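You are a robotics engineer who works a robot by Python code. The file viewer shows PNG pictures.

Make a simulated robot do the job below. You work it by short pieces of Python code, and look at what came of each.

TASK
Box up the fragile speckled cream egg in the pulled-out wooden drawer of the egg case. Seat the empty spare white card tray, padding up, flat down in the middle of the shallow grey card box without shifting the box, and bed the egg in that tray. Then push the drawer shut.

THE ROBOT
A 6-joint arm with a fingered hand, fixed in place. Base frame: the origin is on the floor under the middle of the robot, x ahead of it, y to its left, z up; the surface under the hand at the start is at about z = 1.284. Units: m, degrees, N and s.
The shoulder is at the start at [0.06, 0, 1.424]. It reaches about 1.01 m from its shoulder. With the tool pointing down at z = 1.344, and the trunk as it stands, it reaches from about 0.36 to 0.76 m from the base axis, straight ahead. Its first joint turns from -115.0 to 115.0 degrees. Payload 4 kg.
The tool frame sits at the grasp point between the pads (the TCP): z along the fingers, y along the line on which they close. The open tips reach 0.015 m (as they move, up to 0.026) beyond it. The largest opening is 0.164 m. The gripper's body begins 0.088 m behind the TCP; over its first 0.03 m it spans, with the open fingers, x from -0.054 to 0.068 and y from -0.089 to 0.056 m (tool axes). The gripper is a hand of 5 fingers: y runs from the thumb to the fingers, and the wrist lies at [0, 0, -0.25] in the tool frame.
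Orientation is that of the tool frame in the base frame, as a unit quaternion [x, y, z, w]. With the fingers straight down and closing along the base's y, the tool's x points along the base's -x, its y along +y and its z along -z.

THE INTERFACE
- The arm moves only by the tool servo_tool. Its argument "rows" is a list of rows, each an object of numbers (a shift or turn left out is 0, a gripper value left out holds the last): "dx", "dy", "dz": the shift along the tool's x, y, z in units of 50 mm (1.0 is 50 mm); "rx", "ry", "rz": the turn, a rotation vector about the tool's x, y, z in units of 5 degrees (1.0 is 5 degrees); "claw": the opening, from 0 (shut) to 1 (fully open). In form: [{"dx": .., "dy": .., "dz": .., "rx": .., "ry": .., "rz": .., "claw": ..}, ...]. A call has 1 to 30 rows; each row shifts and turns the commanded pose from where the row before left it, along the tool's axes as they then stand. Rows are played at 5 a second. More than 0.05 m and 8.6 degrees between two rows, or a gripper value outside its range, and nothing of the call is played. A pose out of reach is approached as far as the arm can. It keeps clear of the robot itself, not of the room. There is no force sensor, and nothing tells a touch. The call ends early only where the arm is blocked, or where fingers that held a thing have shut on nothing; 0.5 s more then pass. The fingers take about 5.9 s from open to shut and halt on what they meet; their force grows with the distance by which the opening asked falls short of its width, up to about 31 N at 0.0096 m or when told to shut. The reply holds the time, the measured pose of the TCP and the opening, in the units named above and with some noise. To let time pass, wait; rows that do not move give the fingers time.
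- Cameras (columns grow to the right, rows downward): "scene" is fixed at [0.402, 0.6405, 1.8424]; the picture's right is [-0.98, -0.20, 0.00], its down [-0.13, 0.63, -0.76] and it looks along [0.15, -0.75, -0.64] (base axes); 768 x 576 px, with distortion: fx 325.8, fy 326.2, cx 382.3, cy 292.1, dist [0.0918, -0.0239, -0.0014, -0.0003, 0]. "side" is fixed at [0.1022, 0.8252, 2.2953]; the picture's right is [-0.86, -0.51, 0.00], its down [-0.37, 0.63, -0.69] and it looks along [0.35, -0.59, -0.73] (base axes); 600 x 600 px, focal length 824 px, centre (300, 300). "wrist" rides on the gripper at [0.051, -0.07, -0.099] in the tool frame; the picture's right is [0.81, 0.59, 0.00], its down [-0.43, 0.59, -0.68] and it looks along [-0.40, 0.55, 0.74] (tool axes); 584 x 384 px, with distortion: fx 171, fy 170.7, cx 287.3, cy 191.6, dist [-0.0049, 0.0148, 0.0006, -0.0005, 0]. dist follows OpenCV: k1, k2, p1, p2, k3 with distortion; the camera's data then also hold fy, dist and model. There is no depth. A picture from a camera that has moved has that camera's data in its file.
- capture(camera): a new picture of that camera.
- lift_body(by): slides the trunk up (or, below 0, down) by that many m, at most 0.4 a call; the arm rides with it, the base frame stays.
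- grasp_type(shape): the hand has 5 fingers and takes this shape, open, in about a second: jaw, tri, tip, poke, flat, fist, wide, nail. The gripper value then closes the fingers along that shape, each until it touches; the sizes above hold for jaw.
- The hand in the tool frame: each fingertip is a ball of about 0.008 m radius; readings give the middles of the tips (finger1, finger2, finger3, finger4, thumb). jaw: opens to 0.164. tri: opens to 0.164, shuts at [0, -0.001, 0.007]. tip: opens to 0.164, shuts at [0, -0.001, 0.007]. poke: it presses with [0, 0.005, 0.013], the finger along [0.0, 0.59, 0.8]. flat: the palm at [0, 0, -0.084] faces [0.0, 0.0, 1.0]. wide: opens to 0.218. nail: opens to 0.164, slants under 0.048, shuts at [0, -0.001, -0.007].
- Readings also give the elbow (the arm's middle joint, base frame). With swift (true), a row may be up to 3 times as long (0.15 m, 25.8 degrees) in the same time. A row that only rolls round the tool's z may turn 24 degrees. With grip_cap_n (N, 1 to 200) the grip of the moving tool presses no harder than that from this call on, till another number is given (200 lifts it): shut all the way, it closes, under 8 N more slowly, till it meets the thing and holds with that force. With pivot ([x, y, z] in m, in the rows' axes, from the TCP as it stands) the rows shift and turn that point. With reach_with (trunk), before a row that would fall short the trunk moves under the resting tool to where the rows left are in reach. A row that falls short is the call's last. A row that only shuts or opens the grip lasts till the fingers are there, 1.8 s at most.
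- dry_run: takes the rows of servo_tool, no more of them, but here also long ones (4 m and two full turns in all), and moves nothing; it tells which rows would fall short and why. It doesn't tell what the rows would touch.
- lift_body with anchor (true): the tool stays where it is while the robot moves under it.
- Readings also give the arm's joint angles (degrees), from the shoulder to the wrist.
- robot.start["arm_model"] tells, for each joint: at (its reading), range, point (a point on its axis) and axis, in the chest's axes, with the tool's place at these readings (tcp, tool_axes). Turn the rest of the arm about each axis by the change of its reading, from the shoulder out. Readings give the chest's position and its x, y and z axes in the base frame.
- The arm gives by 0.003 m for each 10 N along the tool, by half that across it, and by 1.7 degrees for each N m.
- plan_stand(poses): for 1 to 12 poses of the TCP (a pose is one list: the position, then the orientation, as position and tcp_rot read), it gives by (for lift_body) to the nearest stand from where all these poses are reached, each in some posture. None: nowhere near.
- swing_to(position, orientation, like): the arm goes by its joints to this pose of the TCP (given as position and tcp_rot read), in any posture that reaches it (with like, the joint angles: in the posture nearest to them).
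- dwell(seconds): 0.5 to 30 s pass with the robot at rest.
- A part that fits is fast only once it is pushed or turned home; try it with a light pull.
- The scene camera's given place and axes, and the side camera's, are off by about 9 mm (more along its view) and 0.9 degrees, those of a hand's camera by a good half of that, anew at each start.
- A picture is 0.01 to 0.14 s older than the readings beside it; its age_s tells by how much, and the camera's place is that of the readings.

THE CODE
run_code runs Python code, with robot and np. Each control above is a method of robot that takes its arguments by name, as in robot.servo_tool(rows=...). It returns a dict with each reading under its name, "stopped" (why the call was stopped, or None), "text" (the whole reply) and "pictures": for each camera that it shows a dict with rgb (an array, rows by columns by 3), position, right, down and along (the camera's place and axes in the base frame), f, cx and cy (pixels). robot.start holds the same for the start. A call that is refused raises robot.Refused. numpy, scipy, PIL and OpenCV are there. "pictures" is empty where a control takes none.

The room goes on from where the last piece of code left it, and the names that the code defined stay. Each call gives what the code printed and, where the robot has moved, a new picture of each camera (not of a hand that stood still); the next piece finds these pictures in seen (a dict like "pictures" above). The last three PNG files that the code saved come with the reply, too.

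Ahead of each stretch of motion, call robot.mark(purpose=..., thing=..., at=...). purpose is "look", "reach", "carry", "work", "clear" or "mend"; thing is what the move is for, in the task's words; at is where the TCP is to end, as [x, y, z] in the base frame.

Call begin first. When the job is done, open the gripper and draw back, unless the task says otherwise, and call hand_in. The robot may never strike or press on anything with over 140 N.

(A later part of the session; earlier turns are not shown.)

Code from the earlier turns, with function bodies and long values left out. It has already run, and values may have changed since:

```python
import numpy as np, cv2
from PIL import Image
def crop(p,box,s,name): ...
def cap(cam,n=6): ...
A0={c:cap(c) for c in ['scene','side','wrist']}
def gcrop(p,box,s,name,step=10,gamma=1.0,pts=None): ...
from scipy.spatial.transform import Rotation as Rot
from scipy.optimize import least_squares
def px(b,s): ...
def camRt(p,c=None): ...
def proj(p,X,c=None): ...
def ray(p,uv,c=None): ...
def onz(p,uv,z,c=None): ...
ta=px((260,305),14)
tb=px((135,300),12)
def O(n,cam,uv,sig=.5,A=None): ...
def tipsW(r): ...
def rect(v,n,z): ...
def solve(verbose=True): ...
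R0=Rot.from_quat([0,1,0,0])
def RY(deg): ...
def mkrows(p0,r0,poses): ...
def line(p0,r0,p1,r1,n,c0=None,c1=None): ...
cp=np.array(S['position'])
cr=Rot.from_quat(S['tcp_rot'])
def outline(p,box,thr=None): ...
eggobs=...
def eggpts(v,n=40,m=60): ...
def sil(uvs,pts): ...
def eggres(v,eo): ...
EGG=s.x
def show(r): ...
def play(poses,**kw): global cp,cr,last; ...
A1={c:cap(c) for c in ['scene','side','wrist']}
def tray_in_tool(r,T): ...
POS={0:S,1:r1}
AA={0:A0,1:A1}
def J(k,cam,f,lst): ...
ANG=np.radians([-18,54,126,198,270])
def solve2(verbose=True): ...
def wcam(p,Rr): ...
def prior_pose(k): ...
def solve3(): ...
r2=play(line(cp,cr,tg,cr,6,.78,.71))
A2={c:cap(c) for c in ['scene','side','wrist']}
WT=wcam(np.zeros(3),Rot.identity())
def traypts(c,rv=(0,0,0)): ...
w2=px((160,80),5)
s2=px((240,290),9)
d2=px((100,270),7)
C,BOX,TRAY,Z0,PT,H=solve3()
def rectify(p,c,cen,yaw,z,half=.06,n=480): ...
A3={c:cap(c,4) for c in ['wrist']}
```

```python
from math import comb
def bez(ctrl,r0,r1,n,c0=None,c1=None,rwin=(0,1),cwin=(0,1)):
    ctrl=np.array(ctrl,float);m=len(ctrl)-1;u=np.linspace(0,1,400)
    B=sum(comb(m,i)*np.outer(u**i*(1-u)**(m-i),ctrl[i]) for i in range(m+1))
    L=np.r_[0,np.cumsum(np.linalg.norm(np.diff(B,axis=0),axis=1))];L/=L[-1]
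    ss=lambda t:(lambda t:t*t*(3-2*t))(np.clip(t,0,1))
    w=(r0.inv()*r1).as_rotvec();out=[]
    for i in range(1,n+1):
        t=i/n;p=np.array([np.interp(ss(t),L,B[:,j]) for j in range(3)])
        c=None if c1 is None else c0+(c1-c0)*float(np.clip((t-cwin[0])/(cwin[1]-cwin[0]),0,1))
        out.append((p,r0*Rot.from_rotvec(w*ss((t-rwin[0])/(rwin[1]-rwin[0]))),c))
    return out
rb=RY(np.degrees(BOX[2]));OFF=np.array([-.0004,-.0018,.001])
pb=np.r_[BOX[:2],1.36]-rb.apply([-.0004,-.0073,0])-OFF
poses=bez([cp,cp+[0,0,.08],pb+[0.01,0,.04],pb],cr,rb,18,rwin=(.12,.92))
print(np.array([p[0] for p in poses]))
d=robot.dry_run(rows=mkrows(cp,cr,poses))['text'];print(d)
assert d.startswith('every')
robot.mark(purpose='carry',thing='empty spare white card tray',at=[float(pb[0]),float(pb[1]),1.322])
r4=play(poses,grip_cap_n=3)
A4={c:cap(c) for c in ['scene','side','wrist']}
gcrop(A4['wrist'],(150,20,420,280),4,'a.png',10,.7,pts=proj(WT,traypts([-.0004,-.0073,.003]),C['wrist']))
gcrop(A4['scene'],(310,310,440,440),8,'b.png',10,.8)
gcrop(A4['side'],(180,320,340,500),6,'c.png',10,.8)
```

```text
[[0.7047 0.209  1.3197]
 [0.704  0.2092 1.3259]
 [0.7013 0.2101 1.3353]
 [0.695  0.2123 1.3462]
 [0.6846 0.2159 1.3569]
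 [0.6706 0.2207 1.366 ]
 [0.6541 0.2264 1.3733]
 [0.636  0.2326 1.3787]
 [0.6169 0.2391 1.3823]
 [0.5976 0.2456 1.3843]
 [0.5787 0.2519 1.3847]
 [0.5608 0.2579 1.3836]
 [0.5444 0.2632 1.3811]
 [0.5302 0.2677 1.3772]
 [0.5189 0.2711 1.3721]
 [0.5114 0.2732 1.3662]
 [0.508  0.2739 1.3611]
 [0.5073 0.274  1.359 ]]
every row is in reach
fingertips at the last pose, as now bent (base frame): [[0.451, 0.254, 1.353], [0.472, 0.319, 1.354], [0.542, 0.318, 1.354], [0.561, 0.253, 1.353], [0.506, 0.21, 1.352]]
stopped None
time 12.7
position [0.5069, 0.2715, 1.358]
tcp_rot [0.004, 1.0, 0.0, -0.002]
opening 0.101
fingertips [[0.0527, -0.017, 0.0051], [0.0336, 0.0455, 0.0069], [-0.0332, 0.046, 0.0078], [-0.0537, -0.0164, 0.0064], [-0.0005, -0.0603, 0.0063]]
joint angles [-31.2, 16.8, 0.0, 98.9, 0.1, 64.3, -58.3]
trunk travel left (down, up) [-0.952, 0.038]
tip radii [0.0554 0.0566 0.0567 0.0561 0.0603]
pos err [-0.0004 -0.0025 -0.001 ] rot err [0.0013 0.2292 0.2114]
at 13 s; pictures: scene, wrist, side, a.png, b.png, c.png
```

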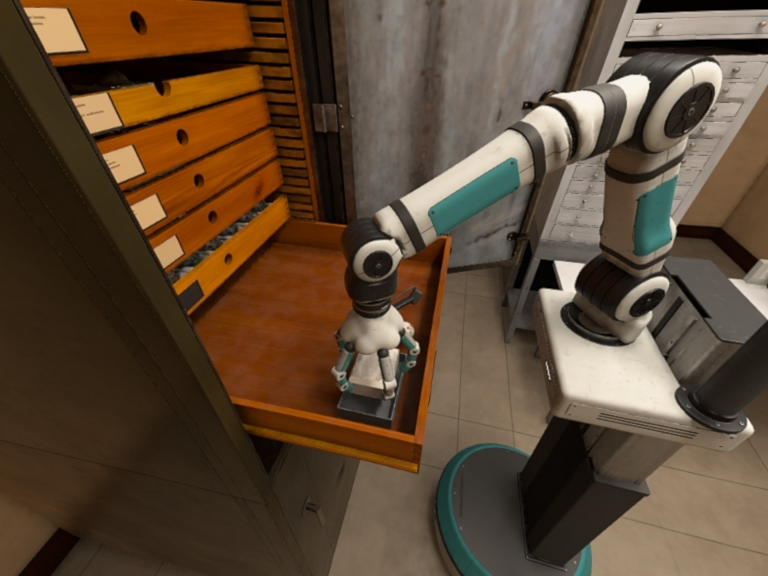

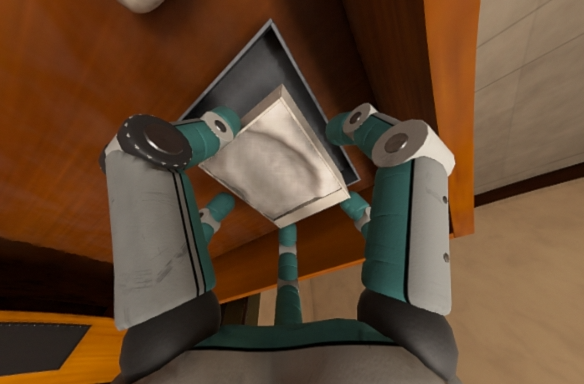

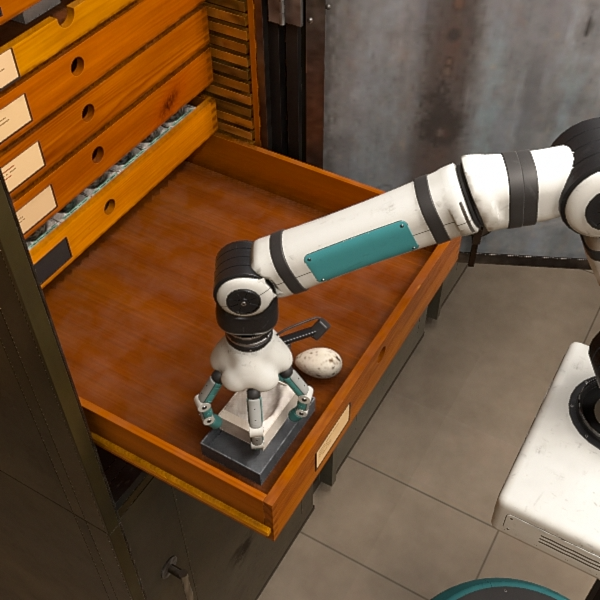

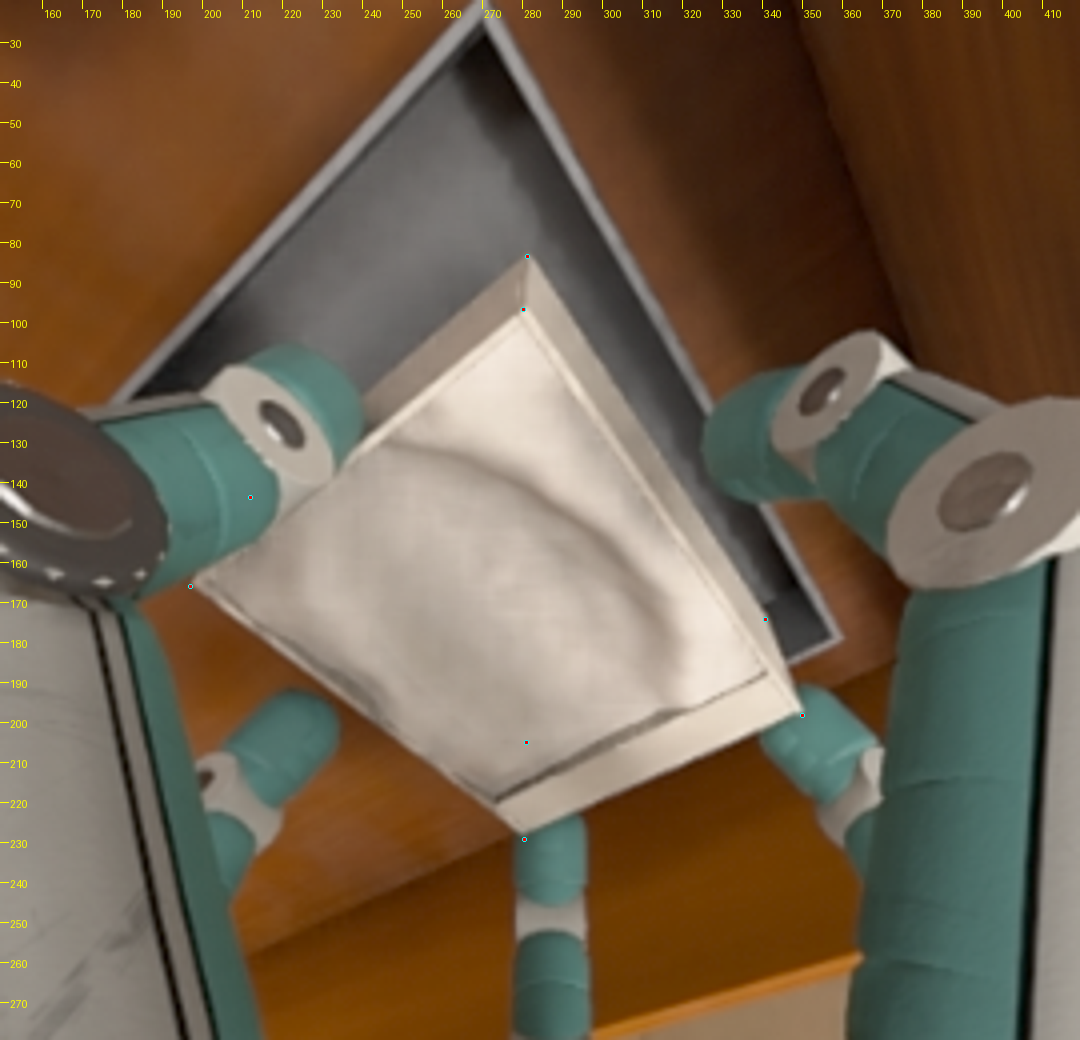

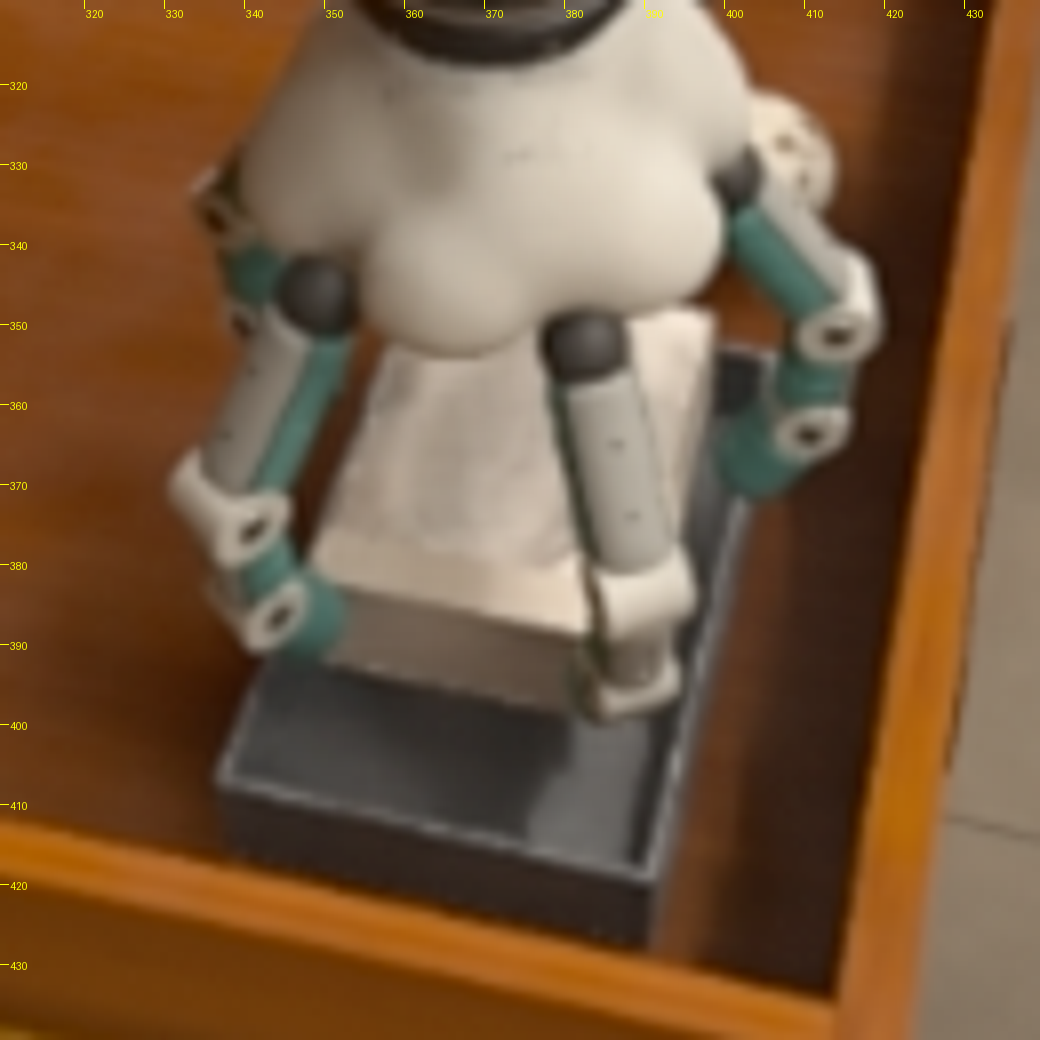

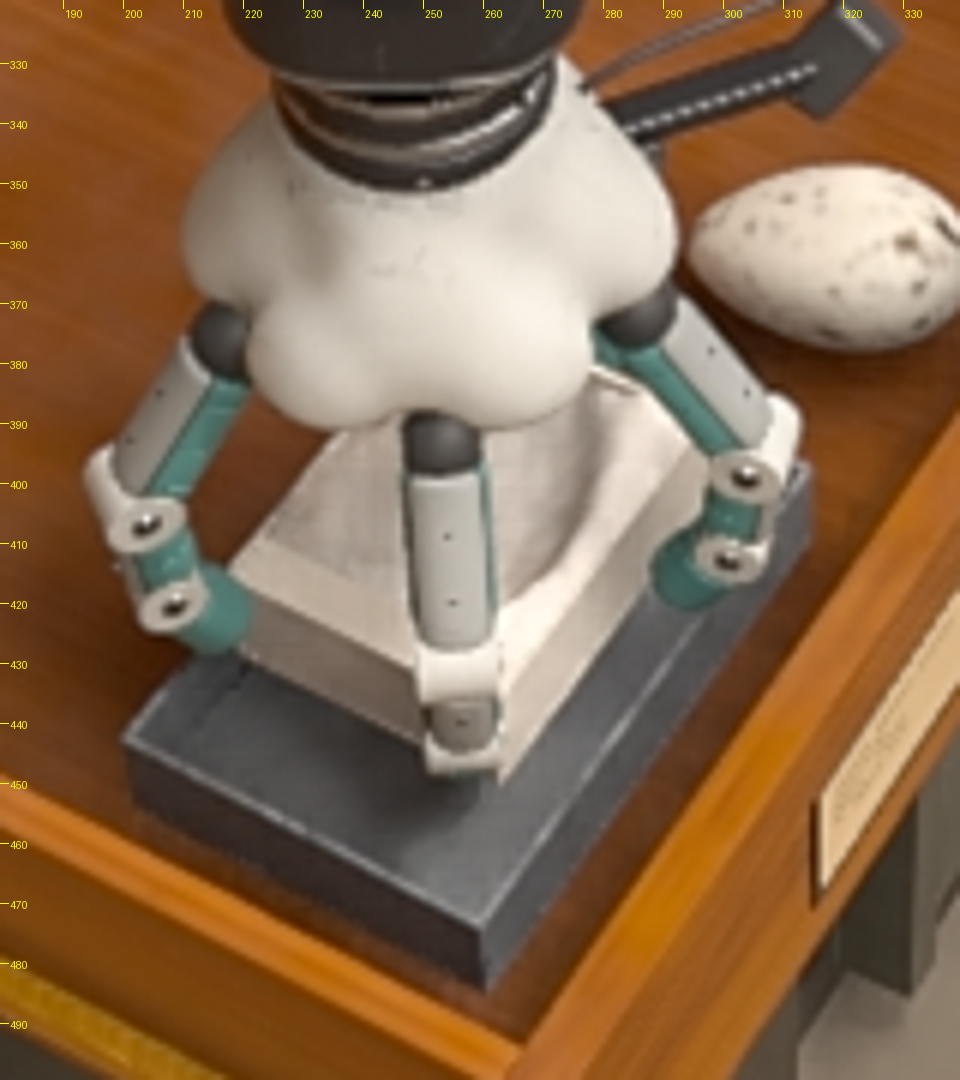

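```python
POS[4]=r4;AA[4]=A4
w4=px((150,20),4);s4=px((310,310),8);d4=px((180,320),6)
O('B--','wrist',w4(483,9),.6,A4);O('B-+','wrist',w4(839,637),.4,A4)
O('Dtop+','wrist',(472.5,233),1.5,A4)
J(4,'scene',s4,[(0,0,(838,336)),(0,1,(809,434)),(2,0,(251,530)),(2,1,(280,618))])
J(4,'side',d4,[(0,0,(745,479)),(0,1,(728,561)),(2,0,(147,526)),(2,1,(175,606))])
J(4,'wrist',w4,[(0,0,(986,492)),(0,1,(821,392))])
C,BOX,TRAY,Z0,PT,H=solve3()
print(H[4][0],cp,H[4][1].inv().apply(np.r_[BOX[:2],BOX[5]]-H[4][0]),(H[4][1]*R0.inv()).as_rotvec(degrees=True))
cs=np.array([rect(BOX,n,BOX[5]) for n in ['B++','B+-','B--','B-+','B++']]);bl=np.concatenate([np.linspace(cs[i],cs[i+1],12) for i in range(4)])
gcrop(A4['wrist'],(150,0,420,260),4,'a.png',10,.7,pts=proj(wcam(*H[4]),bl,C['wrist']))
```

```text
{'scene': array([-0.0015, -0.0016, -0.0025,  0.0193, -0.0206, -0.015 ]), 'side': array([-0.003 , -0.0022, -0.0008, -0.0022, -0.0024,  0.0081]), 'wrist': array([ 0.0001, -0.0035, -0.001 , -0.0033,  0.0027,  0.0099])} [0.0004 0.0008 0.0009 0.0028 0.0025 0.003 ]
box [ 0.5074  0.2649 -0.0115  0.0983  0.1484  1.3122] -0.6588684952850549 [0.0007 0.0007 0.0032 0.0006 0.0008 0.0013]
tray [0.7074 0.2023 0.5829 0.0734 0.0946 1.3165] 33.39826286195533 [0.0007 0.0007 0.0036 0.0004 0.0006 0.0011]
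floor 1.2835155626978811 hands [[ 0.      0.      0.0002  0.0007  0.0002  0.0003  0.0747 -0.0468  0.0866 -0.0149]
 [-0.0002  0.0002 -0.0008  0.0001 -0.0002 -0.0001  0.0768 -0.0485  0.0792 -0.0143]
 [ 0.0001 -0.0003  0.0002  0.0003 -0.0002 -0.0002  0.0749 -0.048   0.0756 -0.0136]
 [-0.0001  0.0004  0.0003 -0.0001  0.0001 -0.0006  0.0727 -0.0457  0.0683 -0.0119]] [ 0.0085  0.008   0.0015 -0.0002]
Dbot+ [0.4007 0.3999 1.2777]
Din+ [0.4149 0.3887 1.3714]
Dtop+ [0.4008 0.4    1.3714]
Dtop- [ 0.3982 -0.2158  1.3728]
h1 [0.9018 0.0882 1.6764]
h2 [0.9011 0.0892 1.6001]
h3 [0.9013 0.0889 1.5234]
h4 [0.9015 0.0891 1.4185]
hollow [0.7149 0.195  1.2933]
rms 0.4746050084675199
T-+ wrist  [0.2106 2.2487]
B-- wrist  [-0.0555 -1.5548]
0 wrist (0, 0) [-1.6406 -0.1547]
[0.5071 0.2729 1.3583] [0.5073 0.274  1.359 ] [-0.0005 -0.008   0.0461] [ 0.0142  0.1332 -0.5036]
at 13 s; pictures: a.png
```

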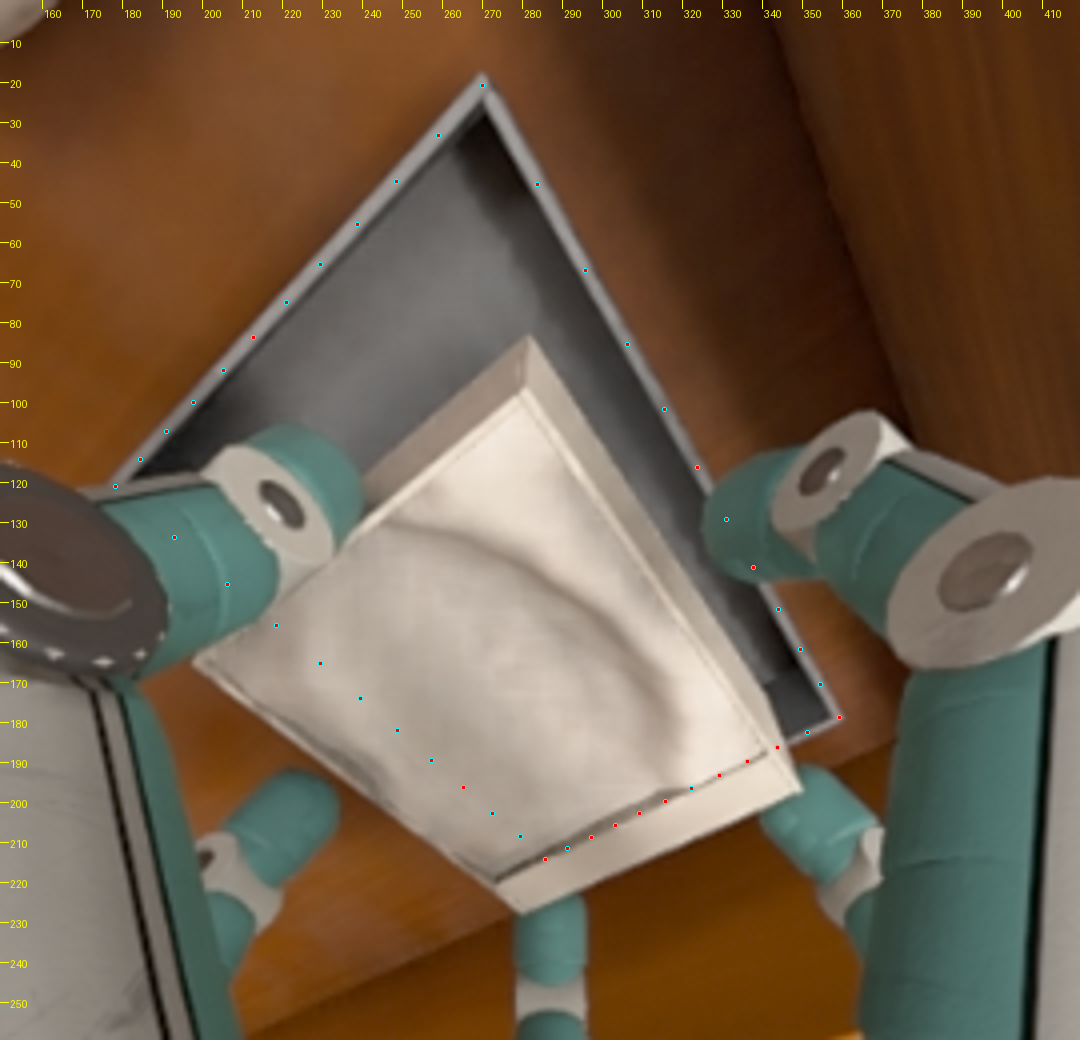

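```python
tg=cp+cr.apply([-.0004,-.0005,.0335])
r5=play(line(cp,cr,tg,cr,8),grip_cap_n=1.3)
A5={c:cap(c) for c in ['scene','side','wrist']}
gcrop(A5['wrist'],(150,20,420,280),4,'a.png',10,.7,pts=np.r_[proj(WT,traypts([-.0004,-.0073,.003]),C['wrist']),proj(wcam(H[4][0]+cr.apply([-.0004,-.0005,.0335]),H[4][1]),bl,C['wrist'])])
gcrop(A5['scene'],(310,310,440,440),8,'b.png',10,.8,pts=proj(A5['scene'],cs,C['scene']))
gcrop(A5['side'],(180,320,340,500),6,'c.png',10,.8,pts=proj(A5['side'],cs,C['side']))
```

```text
stopped None
time 14.7
position [0.508, 0.2713, 1.3274]
tcp_rot [0.004, 1.0, 0.0, -0.002]
opening 0.1013
fingertips [[0.0527, -0.017, 0.0051], [0.0336, 0.0455, 0.0069], [-0.0332, 0.046, 0.0078], [-0.0537, -0.0164, 0.0064], [-0.0005, -0.0603, 0.0063]]
joint angles [-31.1, 19.0, 0.0, 100.9, 0.1, 60.2, -58.4]
trunk travel left (down, up) [-0.952, 0.038]
tip radii [0.0554 0.0566 0.0567 0.0561 0.0603]
pos err [ 0.0003 -0.0022  0.0019] rot err [0.0013 0.2292 0.2114]
at 15 s; pictures: scene, wrist, side, a.png, b.png, c.png
```

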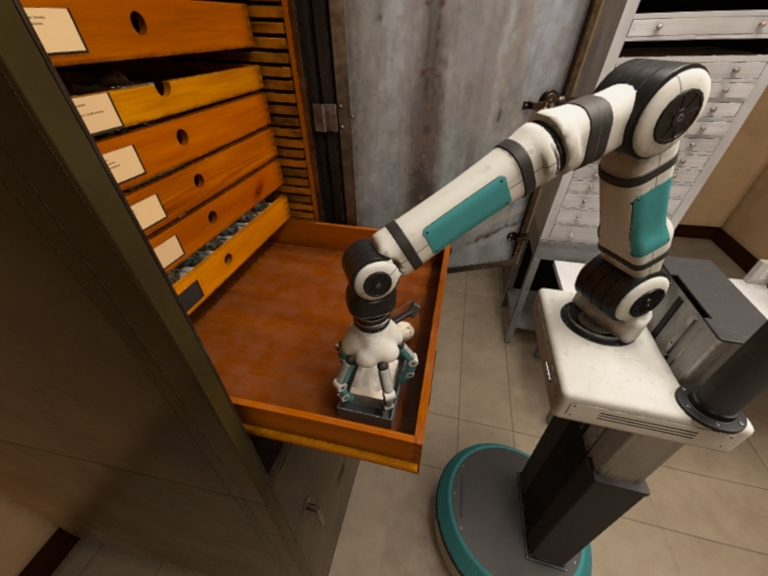

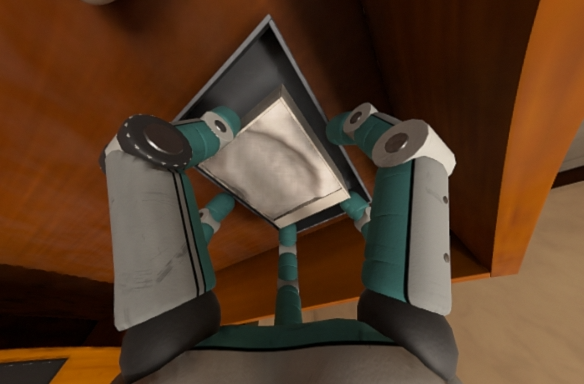

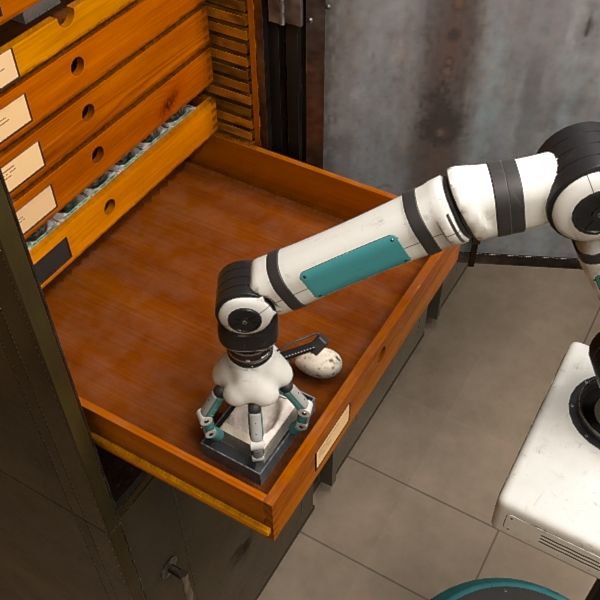

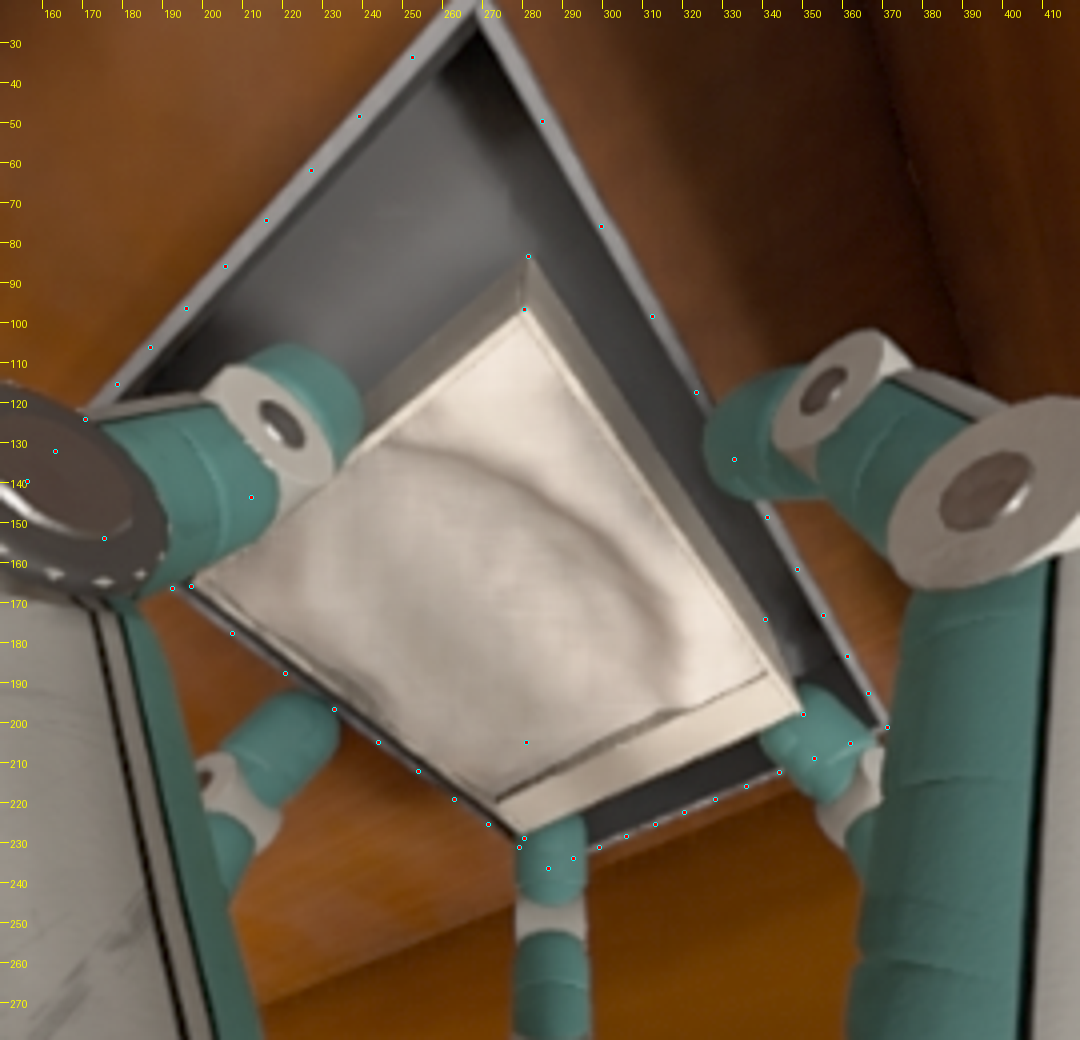

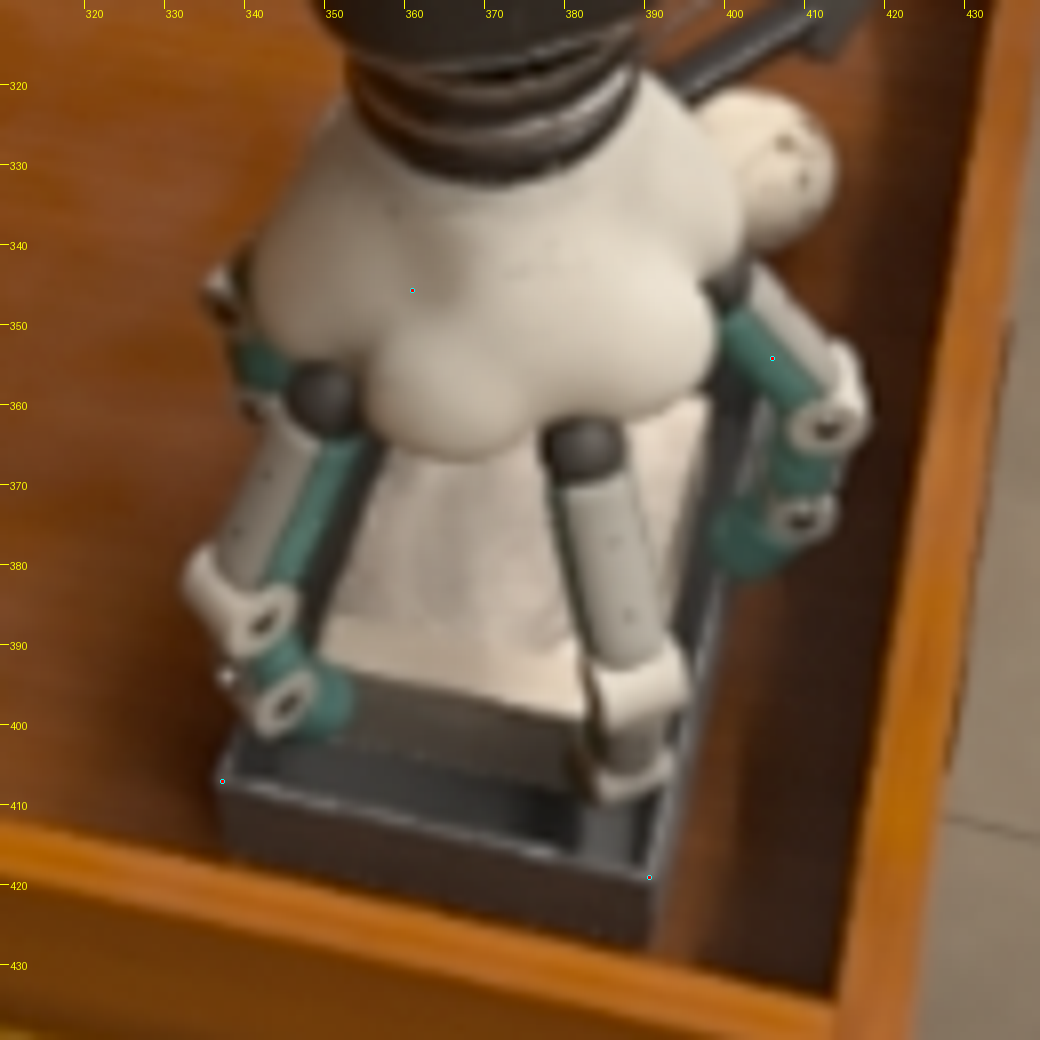

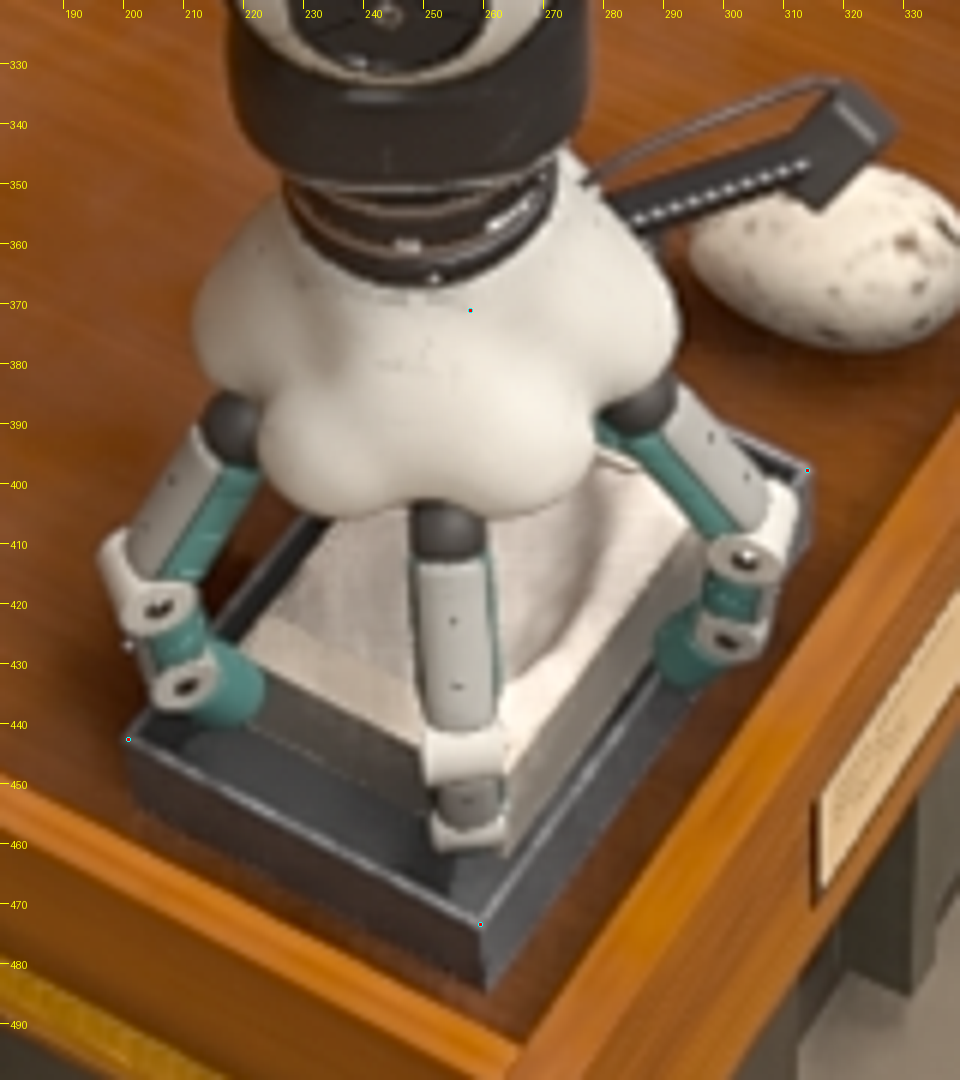

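```python
dn=cr.apply([0,0,.001])
r6=play([(cp,cr,.63),(cp+dn*.5,cr,.63),(cp+dn*1.7,cr,.63),(cp+dn*3,cr,.63)],grip_cap_n=1.2)
A6={c:cap(c) for c in ['scene','side','wrist']}
gcrop(A6['wrist'],(150,0,420,260),4,'a.png',10,.7,pts=np.r_[proj(WT,traypts([-.0004,-.0073,.003]),C['wrist']),proj(wcam(H[4][0]+cr.apply([-.0004,-.0005,.0355]),H[4][1]),bl,C['wrist'])])
gcrop(A6['side'],(180,320,340,500),6,'c.png',10,.8,pts=proj(A5['side'],cs,C['side']))
```

```text
stopped None
time 15.6
position [0.5073, 0.2705, 1.325]
tcp_rot [0.004, 1.0, -0.001, -0.002]
opening 0.1015
fingertips [[0.0527, -0.017, 0.0051], [0.0336, 0.0455, 0.0069], [-0.0332, 0.046, 0.0078], [-0.055, -0.0156, 0.0061], [-0.0005, -0.0603, 0.0063]]
joint angles [-31.1, 19.0, 0.0, 101.1, 0.1, 60.0, -58.4]
trunk travel left (down, up) [-0.952, 0.038]
tip radii [0.0554 0.0566 0.0567 0.0572 0.0603]
pos err [-0.0004 -0.003   0.0025] rot err [-0.1132  0.2298  0.2114]
at 16 s; pictures: scene, wrist, side, a.png, c.png
```

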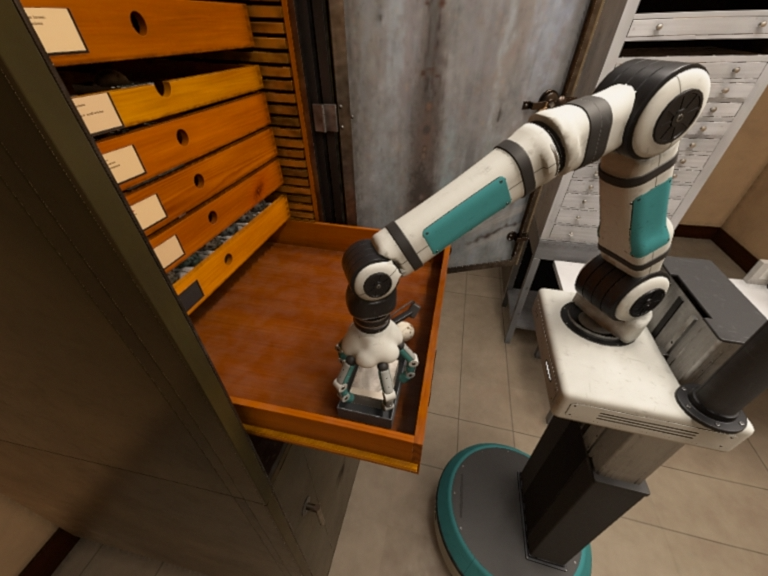

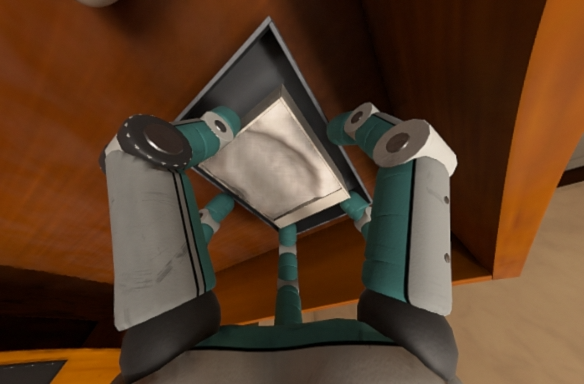

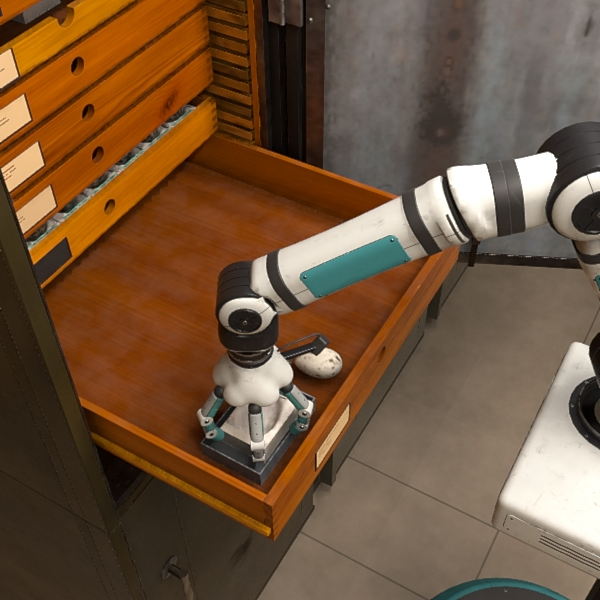

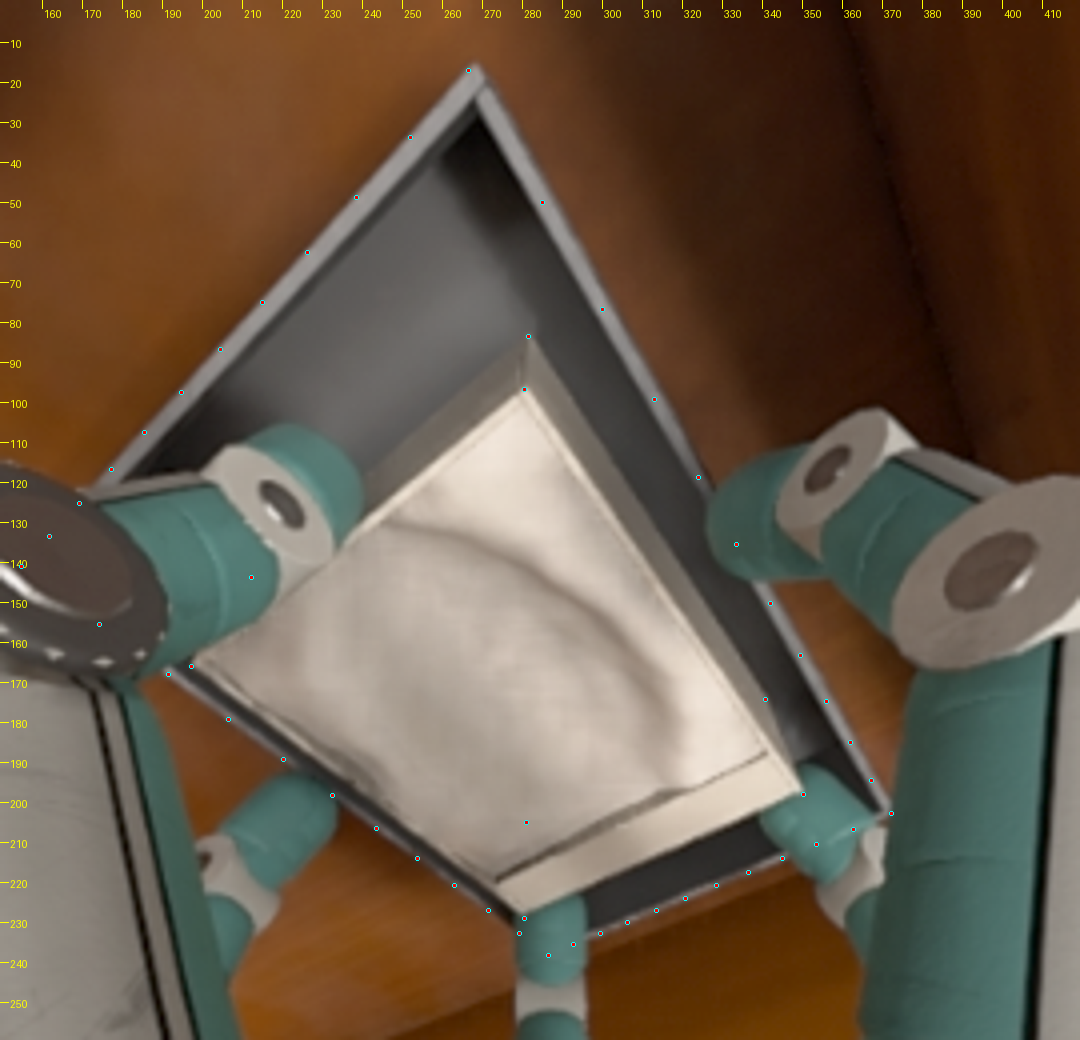

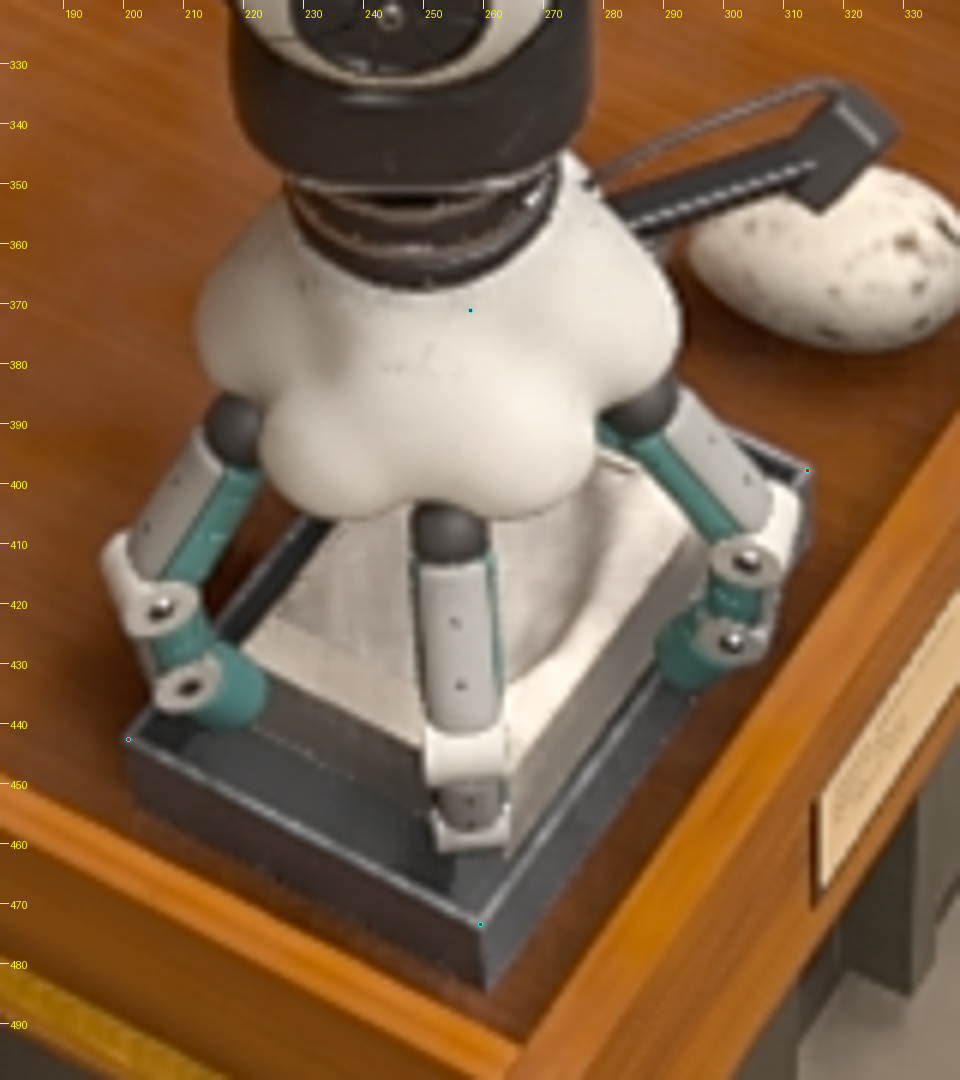

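```python
def egg_outline(p,box,frac=.5):
    a=p['rgb'][box[1]:box[3],box[0]:box[2]].astype(np.float32);s=6
    a=cv2.resize(a,None,fx=s,fy=s,interpolation=cv2.INTER_CUBIC)
    m=(a[...,2]>frac).astype(np.uint8)
    c=max(cv2.findContours(m,cv2.RETR_EXTERNAL,cv2.CHAIN_APPROX_NONE)[0],key=cv2.contourArea)
    c=cv2.convexHull(c)[:,0]
    return (c+.5)/s-.5+box[:2]
eo=[('scene',A1['scene'],egg_outline(A1['scene'],(378,316,420,346),65)),('side',A1['side'],egg_outline(A1['side'],(290,342,346,382),75)),('wrist',wcam(*H[0]),eggobs[2][2])]
def fit_egg(eo,v0):
    s=least_squares(lambda v:np.r_[eggres(v,eo),(eggpts(v)[:,2].min()-Z0)/.0005],v0,x_scale=[.01,.01,.01,.3,.3,.01,.01,.3],diff_step=1e-4)
    print(s.x,np.degrees(s.x[3:5]),np.std(s.fun),eggpts(s.x)[:,2].min());return s.x
EGG=fit_egg(eo,EGG)
gcrop(A1['side'],(285,335,355,390),10,'a.png',10,1,pts=eo[1][2])
from scipy.optimize import minimize
from scipy.spatial import cKDTree
E0=eggpts(np.r_[0,0,0,0,EGG[4:]],200,200);KT=cKDTree(E0)
def crad(o,a,h):
    d=np.array([np.cos(a),np.sin(a),0]);q=E0-[o[0],o[1],h];t=q@d;pp=(q*q).sum(1)-t*t;m=pp<.008**2
    return (t[m]+np.sqrt(.008**2-pp[m])).max()
for phi in [0,6,10,14,18,22,26,30,36]:
    an=np.radians(180+phi+72*np.arange(5))
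    f=lambda o:max(crad(o/1000,a,.004) for a in an)
    s=minimize(f,[-2.,-2.],method='Nelder-Mead',options=dict(xatol=.02,fatol=1e-6,initial_simplex=[[0,0],[-4,0],[0,-4]]));o=s.x/1000
    rs=np.array([crad(o,a,.004) for a in an]);dev=[]
    for a,r_ in zip(an,rs):
        c=np.array([o[0]+r_*np.cos(a),o[1]+r_*np.sin(a),.004]);n=c-E0[KT.query(c)[1]];dev.append((np.degrees(np.arctan2(n[1],n[0])-a)+180)%360-180)
    tx=EGG[0]+Rot.from_euler('z',EGG[3]).apply([o[0],o[1],0])[0]
    print(phi,o,rs,np.round(dev),'wall clear %.4f'%(tx+(.0695*np.cos(an+EGG[3])).min()-.01-.4145))
```

```text
[ 0.4872  0.125   1.308   0.4598 -0.1026  0.0365  0.0225  0.2109] [26.347  -5.8773] 0.5498919803143637 1.2842085249679154
0 [-0.0054 -0.    ] [0.0384 0.0314 0.0384 0.0384 0.0314] [  0.  11. -27.  27. -11.] wall clear -0.0044
6 [-0.005 -0.002] [0.0383 0.029  0.0383 0.0383 0.0341] [  6.   6. -30.  23.  -8.] wall clear 0.0004
10 [-0.0043 -0.0033] [0.0382 0.0275 0.0382 0.0382 0.036 ] [ 12.   7. -33.  21. -10.] wall clear 0.0039
14 [-0.0032 -0.0045] [0.0381 0.0261 0.0381 0.0381 0.038 ] [ 16.   5. -33.  18. -12.] wall clear 0.0027
18 [-0.0016 -0.0042] [0.0389 0.0261 0.0389 0.0364 0.0389] [ 18.   5. -31.  13. -15.] wall clear 0.0016
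22 [ 0.     -0.0036] [0.0397 0.0264 0.0397 0.0347 0.0397] [ 19.   5. -29.  12. -15.] wall clear 0.0007
26 [ 0.0014 -0.0028] [0.0404 0.0269 0.0404 0.033  0.0404] [ 20.   5. -22.   7. -17.] wall clear -0.0002
30 [ 0.0025 -0.0018] [0.0409 0.0276 0.0409 0.0314 0.0409] [ 21.   2. -14.   8. -21.] wall clear -0.0012
36 [ 0.0031 -0.    ] [0.0412 0.0293 0.0412 0.0293 0.0412] [ 22.  -0.  -0.   0. -22.] wall clear -0.0030
at 16 s; pictures: a.png
```

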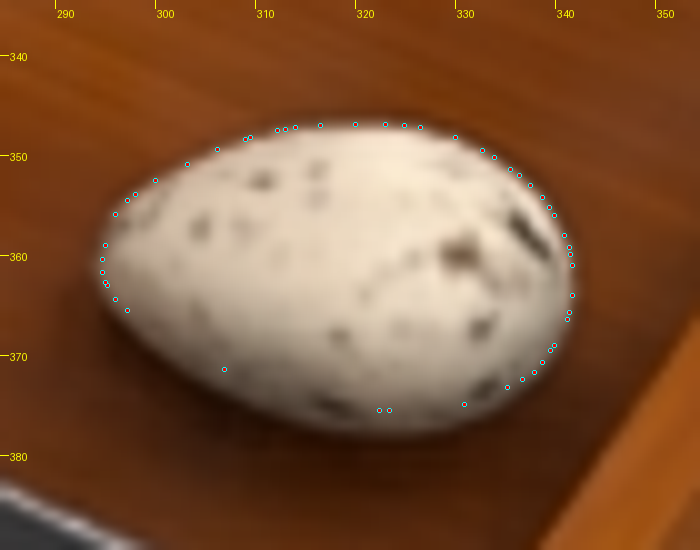

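```python
e1=px((285,335),10)
eo=[eggobs[0],('side',A1['side'],[e1(*q) for q in [(96,265),(108,222),(150,180),(220,150),(300,131),(385,123),(460,135),(520,172),(560,222),(576,290),(566,345),(525,395),(460,428),(385,438),(300,425),(220,395),(150,345),(110,305)]]),('wrist',wcam(*H[0]),eggobs[2][2])]
EGG=fit_egg(eo,EGG)
def egg_grasp(EGG,phi=12,h=.004,tilt=4):
    global E0,KT
    Rt=Rot.from_euler('y',tilt,degrees=True)
    E0=Rt.inv().apply(eggpts(EGG,200,200)-EGG[:3]);KT=cKDTree(E0)
    an=np.radians(180+phi+72*np.arange(5))+EGG[3]
    s=minimize(lambda o:max(crad(o/1000,a,h) for a in an),[-2.,-2.],method='Nelder-Mead',options=dict(xatol=.02,fatol=1e-6,initial_simplex=[[0,0],[-4,0],[0,-4]]));o=s.x/1000
    print('contact radii',np.array([crad(o,a,h) for a in an]))
    R=Rt*RY(np.degrees(an[0])+90)
    p=EGG[:3]+Rt.apply([o[0],o[1],h+.0063])
    pip=p+R.apply(np.c_[.0695*np.cos(ANG),.0695*np.sin(ANG),-.044+0*ANG]);print('TCP',p,'knuckles',pip)
    return p,R
pe,re_=egg_grasp(EGG)
ph=pe-re_.apply([0,0,.05])-OFF+[.004,0,0]
poses=bez([cp,cp+[0,0,.085],ph+[0.012,0.01,.035],ph],cr,re_,17,.69,.48,rwin=(.25,.95),cwin=(.35,.9))
print(robot.dry_run(rows=mkrows(cp,cr,poses))['text'])
for p,R,c in poses:
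    rt_=.008+.082*c
    pip=p+R.apply(np.c_[(.056+.29*rt_)*np.cos(ANG),(.056+.29*rt_)*np.sin(ANG),-.046+0*ANG]);dip=p+R.apply(np.c_[(.029+.7*rt_)*np.cos(ANG),(.029+.7*rt_)*np.sin(ANG),-.012+0*ANG])
    print(p,round(c,2),pip[pip[:,0].argmin()],dip[dip[:,0].argmin()])
```

```text
[0.4874 0.1254 1.3069 0.3712 0.0496 0.0373 0.0234 0.1953] [21.2711  2.8412] 0.23892204917740603 1.2834018558678153
contact radii [0.0392 0.0277 0.0392 0.0392 0.038 ]
TCP [0.4859 0.1203 1.3174] knuckles [[0.4348 0.1637 1.365 ]
 [0.5135 0.1853 1.3595]
 [0.5582 0.1169 1.3564]
 [0.5072 0.0532 1.36  ]
 [0.431  0.0821 1.3653]]
every row is in reach
fingertips at the last pose, as now bent (base frame): [[0.449, 0.154, 1.364], [0.513, 0.172, 1.359], [0.549, 0.117, 1.356], [0.508, 0.064, 1.359], [0.441, 0.086, 1.364]]
[0.5077 0.2735 1.3245] 0.69 [0.4364 0.2512 1.3705] [0.4369 0.2514 1.3365]
[0.5077 0.2731 1.33  ] 0.69 [0.4364 0.2508 1.376 ] [0.4369 0.251  1.342 ]
[0.5077 0.2716 1.3386] 0.69 [0.4364 0.2494 1.3846] [0.4369 0.2495 1.3506]
[0.5076 0.2678 1.3493] 0.69 [0.4363 0.2456 1.3953] [0.4368 0.2457 1.3613]
[0.5075 0.2607 1.3607] 0.69 [0.4359 0.2392 1.4068] [0.4364 0.2394 1.3728]
[0.5072 0.2498 1.3713] 0.69 [0.4349 0.2317 1.4176] [0.4353 0.2318 1.3836]
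[0.5067 0.2358 1.3797] 0.67 [0.4341 0.2234 1.4264] [0.4351 0.2235 1.3924]
[0.5061 0.2197 1.3857] 0.64 [0.4334 0.2147 1.4329] [0.4349 0.2147 1.3988]
[0.5053 0.2028 1.3892] 0.62 [0.4334 0.2061 1.4369] [0.4354 0.2057 1.4029]
[0.5043 0.1857 1.3905] 0.6 [0.4342 0.1978 1.4387] [0.4366 0.197  1.4046]
[0.503  0.1694 1.3898] 0.58 [0.4359 0.19   1.4385] [0.4386 0.1885 1.4043]
[0.5015 0.1545 1.3873] 0.55 [0.4382 0.1828 1.4364] [0.4411 0.1805 1.4022]
[0.4998 0.1417 1.3833] 0.53 [0.4405 0.1764 1.4327] [0.4437 0.1734 1.3984]
[0.4979 0.1318 1.3781] 0.51 [0.4425 0.1712 1.4277] [0.4458 0.1674 1.3934]
[0.4959 0.1255 1.3725] 0.49 [0.4417 0.0857 1.4224] [0.4455 0.0898 1.388 ]
[0.4943 0.1227 1.368 ] 0.48 [0.4394 0.0844 1.4179] [0.4434 0.0886 1.3836]
[0.4937 0.1221 1.3662] 0.48 [0.4388 0.0838 1.4162] [0.4427 0.088  1.3818]
at 16 s; pictures: scene, wrist, side
```

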